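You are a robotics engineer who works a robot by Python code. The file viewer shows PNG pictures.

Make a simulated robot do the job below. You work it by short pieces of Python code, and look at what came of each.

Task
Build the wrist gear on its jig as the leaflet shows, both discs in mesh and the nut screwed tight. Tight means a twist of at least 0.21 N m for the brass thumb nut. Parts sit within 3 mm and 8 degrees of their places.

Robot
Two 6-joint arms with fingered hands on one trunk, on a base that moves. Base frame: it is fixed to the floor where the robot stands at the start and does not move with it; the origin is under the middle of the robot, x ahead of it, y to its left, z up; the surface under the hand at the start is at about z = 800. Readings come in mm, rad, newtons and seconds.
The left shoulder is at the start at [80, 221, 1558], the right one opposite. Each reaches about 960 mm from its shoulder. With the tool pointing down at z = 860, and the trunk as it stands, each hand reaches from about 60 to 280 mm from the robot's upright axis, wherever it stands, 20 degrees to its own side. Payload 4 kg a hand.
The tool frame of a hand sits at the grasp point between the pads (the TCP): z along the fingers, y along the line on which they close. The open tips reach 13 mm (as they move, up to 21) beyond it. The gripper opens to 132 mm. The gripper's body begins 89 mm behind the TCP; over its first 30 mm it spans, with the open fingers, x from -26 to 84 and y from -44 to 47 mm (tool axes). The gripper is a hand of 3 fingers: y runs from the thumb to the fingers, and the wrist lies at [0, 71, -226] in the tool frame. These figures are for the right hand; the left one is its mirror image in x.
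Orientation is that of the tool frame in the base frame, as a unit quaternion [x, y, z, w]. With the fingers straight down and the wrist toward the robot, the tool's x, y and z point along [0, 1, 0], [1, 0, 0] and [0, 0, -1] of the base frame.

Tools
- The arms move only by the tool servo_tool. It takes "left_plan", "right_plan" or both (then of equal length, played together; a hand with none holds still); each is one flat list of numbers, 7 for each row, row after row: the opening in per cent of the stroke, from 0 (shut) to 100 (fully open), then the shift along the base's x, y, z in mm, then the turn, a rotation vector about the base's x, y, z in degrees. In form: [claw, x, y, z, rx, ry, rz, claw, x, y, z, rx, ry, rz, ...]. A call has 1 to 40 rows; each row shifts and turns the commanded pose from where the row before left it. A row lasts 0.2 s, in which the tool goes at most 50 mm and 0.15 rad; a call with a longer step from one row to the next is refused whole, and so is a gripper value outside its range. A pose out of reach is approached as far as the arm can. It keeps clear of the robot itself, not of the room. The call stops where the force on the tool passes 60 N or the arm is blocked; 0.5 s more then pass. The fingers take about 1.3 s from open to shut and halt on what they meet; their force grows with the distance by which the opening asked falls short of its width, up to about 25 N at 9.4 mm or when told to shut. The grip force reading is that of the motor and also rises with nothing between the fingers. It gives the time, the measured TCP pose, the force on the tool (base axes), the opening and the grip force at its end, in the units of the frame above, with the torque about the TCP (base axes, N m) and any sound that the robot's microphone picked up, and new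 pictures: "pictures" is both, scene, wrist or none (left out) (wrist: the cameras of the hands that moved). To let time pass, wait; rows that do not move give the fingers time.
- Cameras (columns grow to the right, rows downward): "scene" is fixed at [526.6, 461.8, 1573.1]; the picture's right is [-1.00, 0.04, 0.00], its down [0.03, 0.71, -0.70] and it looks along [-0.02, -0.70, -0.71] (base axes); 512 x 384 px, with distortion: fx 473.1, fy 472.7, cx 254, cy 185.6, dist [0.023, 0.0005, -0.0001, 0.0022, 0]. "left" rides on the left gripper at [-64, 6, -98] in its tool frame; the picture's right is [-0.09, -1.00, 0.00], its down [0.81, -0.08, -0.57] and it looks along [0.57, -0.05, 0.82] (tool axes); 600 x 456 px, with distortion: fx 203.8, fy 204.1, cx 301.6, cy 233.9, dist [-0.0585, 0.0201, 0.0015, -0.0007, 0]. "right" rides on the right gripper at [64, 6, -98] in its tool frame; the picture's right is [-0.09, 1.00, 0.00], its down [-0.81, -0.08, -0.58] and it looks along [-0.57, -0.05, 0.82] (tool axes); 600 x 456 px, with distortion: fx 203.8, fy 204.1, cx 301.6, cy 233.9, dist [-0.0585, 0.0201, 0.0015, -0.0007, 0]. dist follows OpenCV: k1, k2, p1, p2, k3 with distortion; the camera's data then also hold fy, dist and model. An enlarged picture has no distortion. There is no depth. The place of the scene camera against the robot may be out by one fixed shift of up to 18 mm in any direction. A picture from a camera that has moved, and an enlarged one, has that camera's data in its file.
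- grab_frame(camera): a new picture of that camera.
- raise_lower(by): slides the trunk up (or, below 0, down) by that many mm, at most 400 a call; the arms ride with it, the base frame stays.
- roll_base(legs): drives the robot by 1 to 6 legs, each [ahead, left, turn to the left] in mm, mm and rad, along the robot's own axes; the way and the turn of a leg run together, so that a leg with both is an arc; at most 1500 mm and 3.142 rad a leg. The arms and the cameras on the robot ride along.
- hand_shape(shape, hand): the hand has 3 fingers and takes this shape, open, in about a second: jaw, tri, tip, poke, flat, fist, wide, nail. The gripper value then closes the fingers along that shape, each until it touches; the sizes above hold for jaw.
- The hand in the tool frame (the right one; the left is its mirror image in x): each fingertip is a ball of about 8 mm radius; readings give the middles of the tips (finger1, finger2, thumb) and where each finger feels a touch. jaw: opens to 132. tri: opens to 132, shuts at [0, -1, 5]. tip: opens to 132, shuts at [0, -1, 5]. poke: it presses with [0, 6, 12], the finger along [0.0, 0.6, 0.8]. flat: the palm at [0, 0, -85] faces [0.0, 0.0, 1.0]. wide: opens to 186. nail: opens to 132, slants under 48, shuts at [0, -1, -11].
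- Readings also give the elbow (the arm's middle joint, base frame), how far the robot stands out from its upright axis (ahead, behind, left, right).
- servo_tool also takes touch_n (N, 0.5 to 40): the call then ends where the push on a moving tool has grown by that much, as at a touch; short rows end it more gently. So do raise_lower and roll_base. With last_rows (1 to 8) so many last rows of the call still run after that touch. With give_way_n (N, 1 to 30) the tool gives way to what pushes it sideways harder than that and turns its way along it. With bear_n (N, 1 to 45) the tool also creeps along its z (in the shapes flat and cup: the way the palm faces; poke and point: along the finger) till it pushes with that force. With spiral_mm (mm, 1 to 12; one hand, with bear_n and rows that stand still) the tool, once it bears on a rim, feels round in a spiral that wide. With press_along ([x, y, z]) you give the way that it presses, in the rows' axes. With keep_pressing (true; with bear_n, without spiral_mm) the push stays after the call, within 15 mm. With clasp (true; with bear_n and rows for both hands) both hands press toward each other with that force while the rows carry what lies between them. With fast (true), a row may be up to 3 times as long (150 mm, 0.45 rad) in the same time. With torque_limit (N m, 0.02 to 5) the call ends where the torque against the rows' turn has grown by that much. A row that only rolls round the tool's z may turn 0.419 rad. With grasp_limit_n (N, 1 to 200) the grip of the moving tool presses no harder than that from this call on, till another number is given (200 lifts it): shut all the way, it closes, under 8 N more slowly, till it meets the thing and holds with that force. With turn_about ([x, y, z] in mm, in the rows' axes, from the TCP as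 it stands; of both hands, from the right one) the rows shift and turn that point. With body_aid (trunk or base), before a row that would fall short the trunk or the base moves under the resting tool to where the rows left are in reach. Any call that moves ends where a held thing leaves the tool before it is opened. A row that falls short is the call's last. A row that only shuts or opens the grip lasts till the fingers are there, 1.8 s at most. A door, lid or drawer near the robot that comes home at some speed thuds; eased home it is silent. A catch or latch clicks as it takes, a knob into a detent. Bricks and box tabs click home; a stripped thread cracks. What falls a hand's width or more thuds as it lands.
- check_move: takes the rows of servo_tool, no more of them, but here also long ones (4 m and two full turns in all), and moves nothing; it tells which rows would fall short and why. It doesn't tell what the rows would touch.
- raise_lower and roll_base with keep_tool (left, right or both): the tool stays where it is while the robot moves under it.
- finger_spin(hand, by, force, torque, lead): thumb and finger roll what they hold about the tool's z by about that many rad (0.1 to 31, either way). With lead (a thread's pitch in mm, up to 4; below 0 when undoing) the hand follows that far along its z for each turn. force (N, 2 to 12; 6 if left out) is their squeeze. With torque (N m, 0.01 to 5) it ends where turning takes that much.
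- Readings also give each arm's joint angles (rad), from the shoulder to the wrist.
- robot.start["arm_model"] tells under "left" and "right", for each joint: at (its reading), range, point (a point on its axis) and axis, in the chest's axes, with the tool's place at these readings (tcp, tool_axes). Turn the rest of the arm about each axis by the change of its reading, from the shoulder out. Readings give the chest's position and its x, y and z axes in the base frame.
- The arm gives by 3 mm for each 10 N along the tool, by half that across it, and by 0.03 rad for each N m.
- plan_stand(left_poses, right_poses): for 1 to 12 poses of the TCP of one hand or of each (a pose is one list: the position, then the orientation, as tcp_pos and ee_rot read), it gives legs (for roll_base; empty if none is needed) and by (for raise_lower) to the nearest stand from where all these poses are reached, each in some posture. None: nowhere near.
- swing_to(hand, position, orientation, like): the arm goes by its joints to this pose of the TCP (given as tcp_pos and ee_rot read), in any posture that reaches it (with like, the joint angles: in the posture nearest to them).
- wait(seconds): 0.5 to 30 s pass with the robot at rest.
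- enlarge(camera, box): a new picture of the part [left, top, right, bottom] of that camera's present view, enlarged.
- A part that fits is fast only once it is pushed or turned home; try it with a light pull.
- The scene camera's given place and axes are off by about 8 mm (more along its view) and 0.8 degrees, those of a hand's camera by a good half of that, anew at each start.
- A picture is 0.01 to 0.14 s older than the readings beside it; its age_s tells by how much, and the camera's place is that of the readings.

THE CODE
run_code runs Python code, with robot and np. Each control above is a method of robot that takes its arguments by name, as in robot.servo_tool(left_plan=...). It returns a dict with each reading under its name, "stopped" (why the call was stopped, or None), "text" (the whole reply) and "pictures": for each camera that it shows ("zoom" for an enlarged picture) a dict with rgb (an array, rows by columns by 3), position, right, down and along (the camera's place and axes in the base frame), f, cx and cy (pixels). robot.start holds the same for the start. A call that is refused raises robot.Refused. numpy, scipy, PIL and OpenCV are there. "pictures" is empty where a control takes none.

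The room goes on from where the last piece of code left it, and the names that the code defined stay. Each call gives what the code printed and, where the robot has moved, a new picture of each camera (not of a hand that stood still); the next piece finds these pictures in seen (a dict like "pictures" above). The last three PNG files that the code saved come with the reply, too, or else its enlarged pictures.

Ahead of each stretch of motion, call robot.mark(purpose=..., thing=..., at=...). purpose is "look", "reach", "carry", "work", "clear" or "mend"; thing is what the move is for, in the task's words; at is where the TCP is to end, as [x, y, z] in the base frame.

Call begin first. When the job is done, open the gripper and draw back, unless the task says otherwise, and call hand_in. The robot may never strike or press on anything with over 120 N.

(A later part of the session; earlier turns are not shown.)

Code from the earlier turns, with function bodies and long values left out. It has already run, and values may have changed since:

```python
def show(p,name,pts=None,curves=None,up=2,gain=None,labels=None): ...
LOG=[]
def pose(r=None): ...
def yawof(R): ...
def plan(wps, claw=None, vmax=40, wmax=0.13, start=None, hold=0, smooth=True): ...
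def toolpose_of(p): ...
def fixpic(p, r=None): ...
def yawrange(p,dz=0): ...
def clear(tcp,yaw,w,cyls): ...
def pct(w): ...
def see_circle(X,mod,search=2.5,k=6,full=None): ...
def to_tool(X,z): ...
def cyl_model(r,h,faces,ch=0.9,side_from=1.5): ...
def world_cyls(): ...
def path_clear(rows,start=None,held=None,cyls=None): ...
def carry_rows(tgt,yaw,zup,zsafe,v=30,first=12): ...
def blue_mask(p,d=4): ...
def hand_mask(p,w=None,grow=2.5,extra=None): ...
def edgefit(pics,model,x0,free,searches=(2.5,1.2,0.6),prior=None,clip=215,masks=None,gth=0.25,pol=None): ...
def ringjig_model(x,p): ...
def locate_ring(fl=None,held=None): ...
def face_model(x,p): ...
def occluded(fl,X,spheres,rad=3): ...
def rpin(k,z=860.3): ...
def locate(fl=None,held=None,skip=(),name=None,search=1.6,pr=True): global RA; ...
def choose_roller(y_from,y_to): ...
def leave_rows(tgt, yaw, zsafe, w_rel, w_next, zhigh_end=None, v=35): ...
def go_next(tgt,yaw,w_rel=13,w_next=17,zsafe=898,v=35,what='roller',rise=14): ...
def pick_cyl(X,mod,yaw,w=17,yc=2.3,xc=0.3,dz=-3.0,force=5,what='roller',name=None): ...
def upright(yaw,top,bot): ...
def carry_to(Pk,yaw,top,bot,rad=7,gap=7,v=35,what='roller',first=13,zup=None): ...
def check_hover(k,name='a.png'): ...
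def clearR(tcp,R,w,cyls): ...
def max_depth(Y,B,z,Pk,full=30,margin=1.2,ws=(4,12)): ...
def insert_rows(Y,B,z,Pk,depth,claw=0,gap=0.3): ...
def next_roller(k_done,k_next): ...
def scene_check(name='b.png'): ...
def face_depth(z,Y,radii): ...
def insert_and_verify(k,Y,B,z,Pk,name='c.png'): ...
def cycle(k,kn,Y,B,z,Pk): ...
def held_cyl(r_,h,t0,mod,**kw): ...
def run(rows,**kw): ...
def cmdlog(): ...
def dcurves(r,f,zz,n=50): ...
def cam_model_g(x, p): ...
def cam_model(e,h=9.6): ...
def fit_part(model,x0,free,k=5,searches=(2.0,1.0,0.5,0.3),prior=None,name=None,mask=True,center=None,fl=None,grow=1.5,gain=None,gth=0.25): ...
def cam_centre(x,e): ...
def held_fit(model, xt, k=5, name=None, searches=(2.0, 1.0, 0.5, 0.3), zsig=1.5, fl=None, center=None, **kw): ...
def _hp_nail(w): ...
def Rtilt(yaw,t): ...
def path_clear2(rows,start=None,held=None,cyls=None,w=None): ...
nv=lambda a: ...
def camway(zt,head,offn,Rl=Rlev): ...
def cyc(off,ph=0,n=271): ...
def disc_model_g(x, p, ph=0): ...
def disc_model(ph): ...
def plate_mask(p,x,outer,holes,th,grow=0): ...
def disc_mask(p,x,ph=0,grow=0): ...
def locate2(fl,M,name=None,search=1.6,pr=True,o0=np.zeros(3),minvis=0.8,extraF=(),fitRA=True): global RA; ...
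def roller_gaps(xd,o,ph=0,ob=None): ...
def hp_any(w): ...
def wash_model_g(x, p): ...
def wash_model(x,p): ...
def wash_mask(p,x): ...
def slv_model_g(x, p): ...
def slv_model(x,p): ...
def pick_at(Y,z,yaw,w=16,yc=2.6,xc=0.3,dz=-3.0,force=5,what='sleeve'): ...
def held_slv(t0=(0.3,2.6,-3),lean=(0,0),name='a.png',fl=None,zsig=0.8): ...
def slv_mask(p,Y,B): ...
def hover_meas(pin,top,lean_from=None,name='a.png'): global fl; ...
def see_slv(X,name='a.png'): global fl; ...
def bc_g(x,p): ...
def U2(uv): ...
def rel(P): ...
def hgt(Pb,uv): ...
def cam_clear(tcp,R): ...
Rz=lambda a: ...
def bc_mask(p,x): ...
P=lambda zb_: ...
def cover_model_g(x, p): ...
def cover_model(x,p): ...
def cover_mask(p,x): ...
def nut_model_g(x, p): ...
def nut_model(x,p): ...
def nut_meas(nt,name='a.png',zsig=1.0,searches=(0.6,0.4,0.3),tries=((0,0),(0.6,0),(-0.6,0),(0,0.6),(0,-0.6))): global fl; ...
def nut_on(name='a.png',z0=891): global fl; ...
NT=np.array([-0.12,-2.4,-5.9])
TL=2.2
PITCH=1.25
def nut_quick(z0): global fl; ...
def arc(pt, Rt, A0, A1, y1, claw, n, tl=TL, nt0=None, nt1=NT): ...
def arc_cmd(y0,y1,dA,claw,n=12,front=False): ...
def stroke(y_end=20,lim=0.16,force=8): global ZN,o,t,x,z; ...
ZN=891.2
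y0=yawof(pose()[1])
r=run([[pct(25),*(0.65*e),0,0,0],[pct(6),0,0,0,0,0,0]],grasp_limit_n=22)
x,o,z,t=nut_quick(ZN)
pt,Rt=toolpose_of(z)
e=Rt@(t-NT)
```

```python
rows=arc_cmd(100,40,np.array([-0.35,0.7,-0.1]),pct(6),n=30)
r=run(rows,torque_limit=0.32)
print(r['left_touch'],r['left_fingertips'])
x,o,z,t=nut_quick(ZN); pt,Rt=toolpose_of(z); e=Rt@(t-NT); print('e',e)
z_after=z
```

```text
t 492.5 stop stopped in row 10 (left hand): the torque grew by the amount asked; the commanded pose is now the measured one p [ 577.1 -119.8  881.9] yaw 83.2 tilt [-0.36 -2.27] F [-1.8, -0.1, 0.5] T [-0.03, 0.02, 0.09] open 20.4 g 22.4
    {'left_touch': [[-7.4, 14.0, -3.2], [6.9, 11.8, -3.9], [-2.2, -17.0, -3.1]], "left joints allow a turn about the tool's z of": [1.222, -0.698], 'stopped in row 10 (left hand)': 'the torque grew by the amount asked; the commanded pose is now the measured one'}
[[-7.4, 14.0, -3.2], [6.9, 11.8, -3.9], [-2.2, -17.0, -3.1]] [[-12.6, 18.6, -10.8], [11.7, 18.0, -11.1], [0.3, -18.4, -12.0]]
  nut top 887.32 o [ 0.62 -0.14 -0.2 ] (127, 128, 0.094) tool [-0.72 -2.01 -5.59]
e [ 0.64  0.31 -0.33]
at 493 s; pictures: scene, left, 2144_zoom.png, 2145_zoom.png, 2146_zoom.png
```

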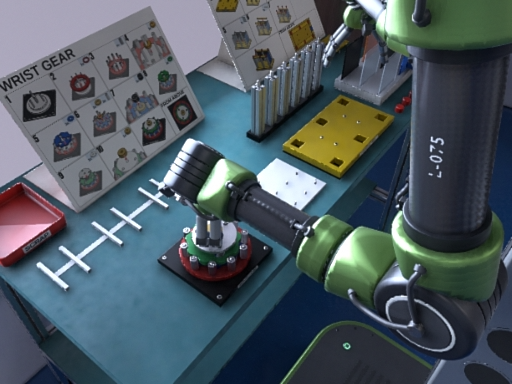

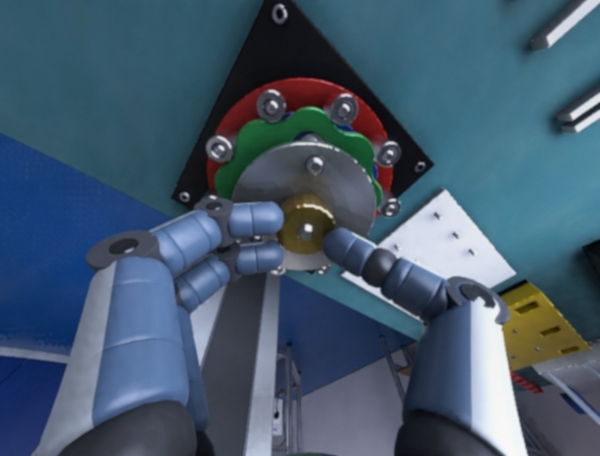

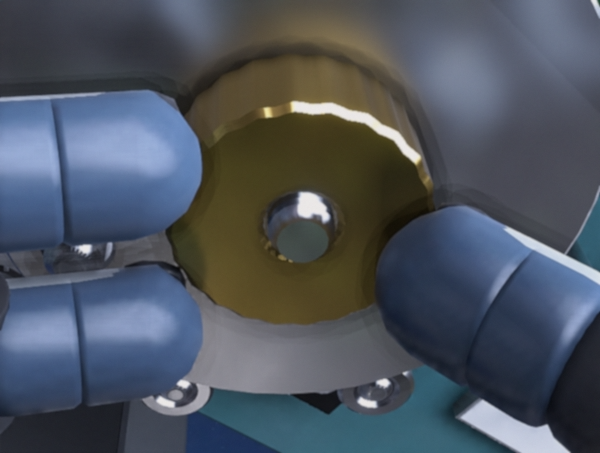

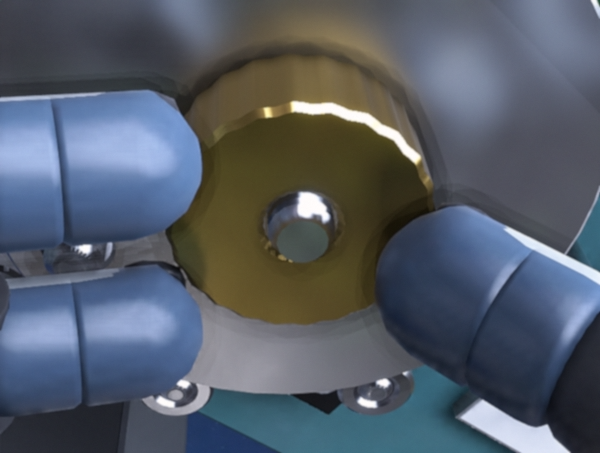

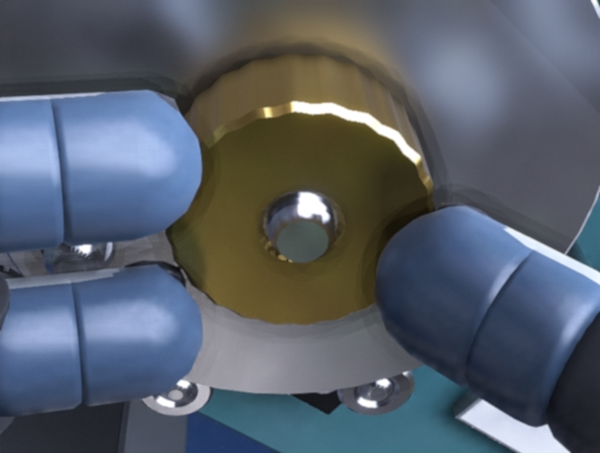

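```python
y0=yawof(pose()[1])
rows=np.r_[arc_cmd(y0,y0-3,np.zeros(3),pct(6),n=3),[[pct(6),0,0,0,0,0,0]]*2]
r=run(rows,torque_limit=0.30)
print(r['text'])
```

```text
t 494.5 stop None p [ 578.1 -119.6  881.4] yaw 81.1 tilt [-0.53 -2.37] F [-2.4, -1.6, 2.0] T [-0.09, -0.01, 0.29] open 20.6 g 22.2
    {'left_mean force': [-2.73, -0.54, 2.12], 'left_touch': [[-7.2, 13.9, -2.8], [7.3, 13.1, -3.8], [-1.8, -17.2, -3.0]], 'right_mean force': [-0.13, 0.21, 0.09], "left joints allow a turn about the tool's z of": [1.222, -0.698]}
time: 494.5
left_tcp_pos: [578.1, -119.6, 881.4]
left_ee_rot: [0.078, 0.997, -0.021, -0.003]
left_contact_force: [-2.4, -1.6, 2.0]
left_mean force: [-2.73, -0.54, 2.12]
left_ft_torque: [-0.09, -0.01, 0.29]
left_opening: 20.6
left_grasp_force: 22.2
left_shape: nail
left_fingertips: [[-12.6, 18.6, -10.8], [11.7, 17.4, -10.4], [0.3, -18.4, -12.0]]
left_touch: [[-7.2, 13.9, -2.8], [7.3, 13.1, -3.8], [-1.8, -17.2, -3.0]]
left_joint angles: [0.003, -0.367, 0.0, 1.932, 0.665, -1.206, 1.995]
left_elbow: [328.8, 184.0, 1140.9]
right_tcp_pos: [232.8, -620.4, 941.4]
right_ee_rot: [0.7, 0.714, 0.0, -0.001]
right_contact_force: [-0.4, 0.0, -0.8]
right_mean force: [-0.13, 0.21, 0.09]
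right_ft_torque: [0.0, 0.01, 0.01]
right_opening: 131.8
right_grasp_force: 0.0
right_shape: jaw
right_fingertips: [[12.0, 73.9, 5.0], [-12.2, 73.6, 4.8], [0.5, -74.5, 3.9]]
right_joint angles: [0.426, 0.168, 0.0, 1.583, -0.695, -1.97, -1.367]
right_elbow: [159.5, -306.8, 1143.5]
left joints allow a turn about the tool's z of: [1.222, -0.698]
trunk travel left (down, up): [-760.0, 80.0]
robot x, y, heading: [200.3, 8.4, -0.715]
stands out: [550.0, 290.0, 292.0, 517.0]
chest position: [201.1, 3.6, 1507.0]
chest axes: [[0.7568, -0.6536, -0.0011], [0.6536, 0.7568, 0.0008], [0.0003, -0.0014, 1.0]]
at 495 s; pictures: scene
```

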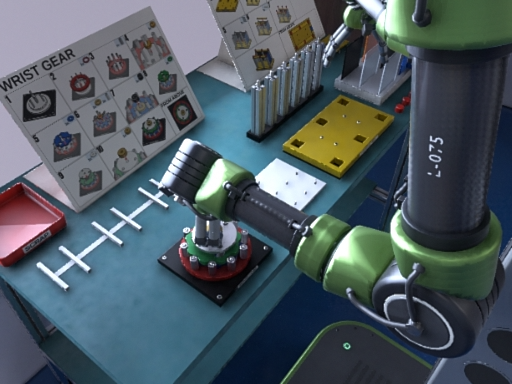

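```python
p,R=pose()
goal=np.array([540.,-95.,1020.])
rows=np.r_[[[pct(36),0,0,0,0,0,0]],plan([(p+[0,0,35],None,pct(40),14),(p+[-4,3,70],None,pct(60),30),(goal,None,100,35)],start=(p,R))]
rows[1:,0]=np.maximum(rows[1:,0],pct(36))
print(np.round(rows,1))
c=robot.check_move(left_plan=[float(x) for x in rows.ravel()]); print(c['text'][:400])
```

```text
[[ 27.3   0.    0.    0.    0.    0.    0. ]
 [ 27.3   0.    0.    6.9   0.    0.    0. ]
 [ 27.3   0.    0.   13.9   0.    0.    0. ]
 [ 30.1   0.    0.   13.9   0.    0.    0. ]
 [ 42.8  -3.3   2.5  29.2   0.    0.    0. ]
 [ 64.3 -12.5   8.   29.8   0.    0.    0. ]
 [ 88.1 -14.9   9.4  29.9   0.    0.    0. ]
 [100.   -7.4   4.7  15.    0.    0.    0. ]]
every row is in reach
left fingertips at the last pose, as now bent (base frame): [[555.0, -77.0, 1030.0], [531.0, -75.0, 1030.0], [537.0, -111.0, 1034.0]]
at 495 s; pictures: scene
```

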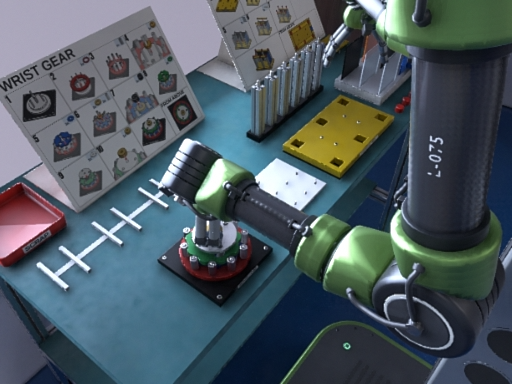

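```python
robot.mark(purpose='clear',thing='brass thumb nut',at=[float(v) for v in goal])
rows[0:3,0]=pct(29); rows[3,0]=pct(36)
r=run(rows,grasp_limit_n=200)
zz=robot.enlarge(camera='scene',box=[150,205,280,312])
```

```text
t 497.4 stop None p [ 538.6  -94.6 1020.7] yaw 80.5 tilt [-0.53 -2.26] F [-0.3, 0.2, 0.1] T [0.02, 0.05, 0.01] open 129.9 g 0.1
    {"left joints allow a turn about the tool's z of": [0.698, -0.524]}
at 497 s; pictures: scene, left, 2155_zoom.png
```

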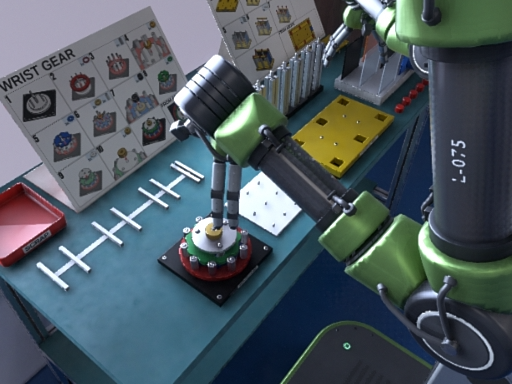

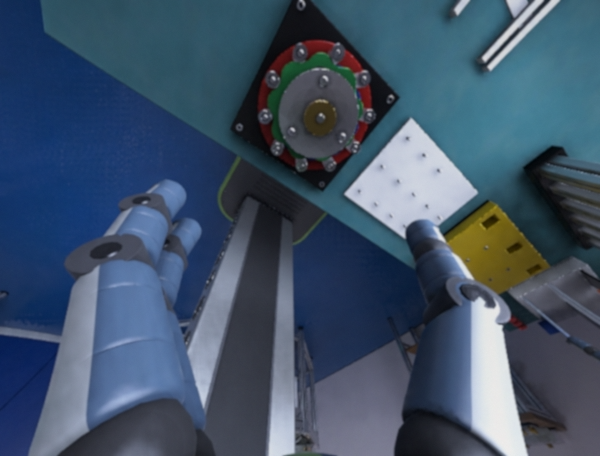

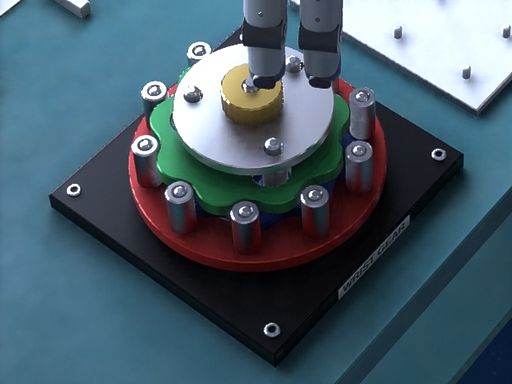

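```python
a=robot.enlarge(camera='left',box=[225,25,405,185])
b=robot.enlarge(camera='scene',box=[0,0,215,215])
c=robot.enlarge(camera='scene',box=[130,60,210,150])
```

```text
at 497 s; pictures: 2157_zoom.png, 2158_zoom.png, 2159_zoom.png
```

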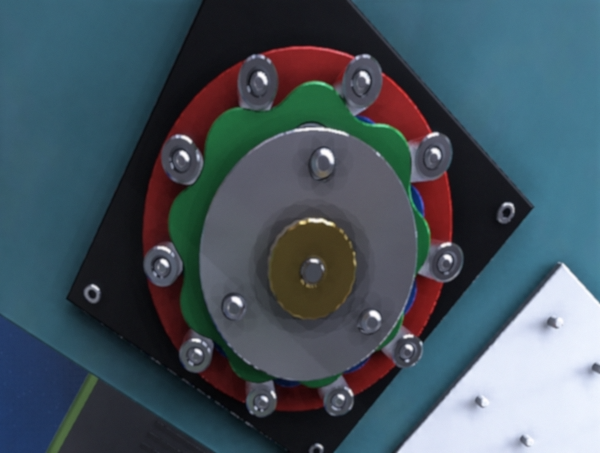

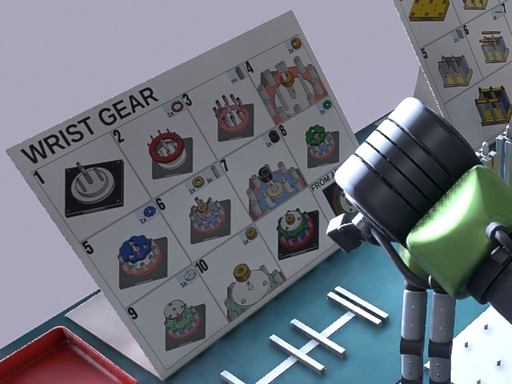

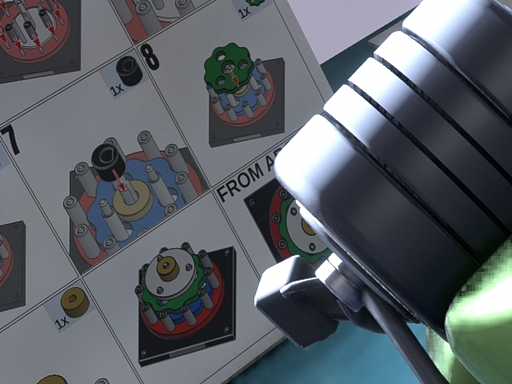

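Request:
hand_in()

```text
Handed in.
```

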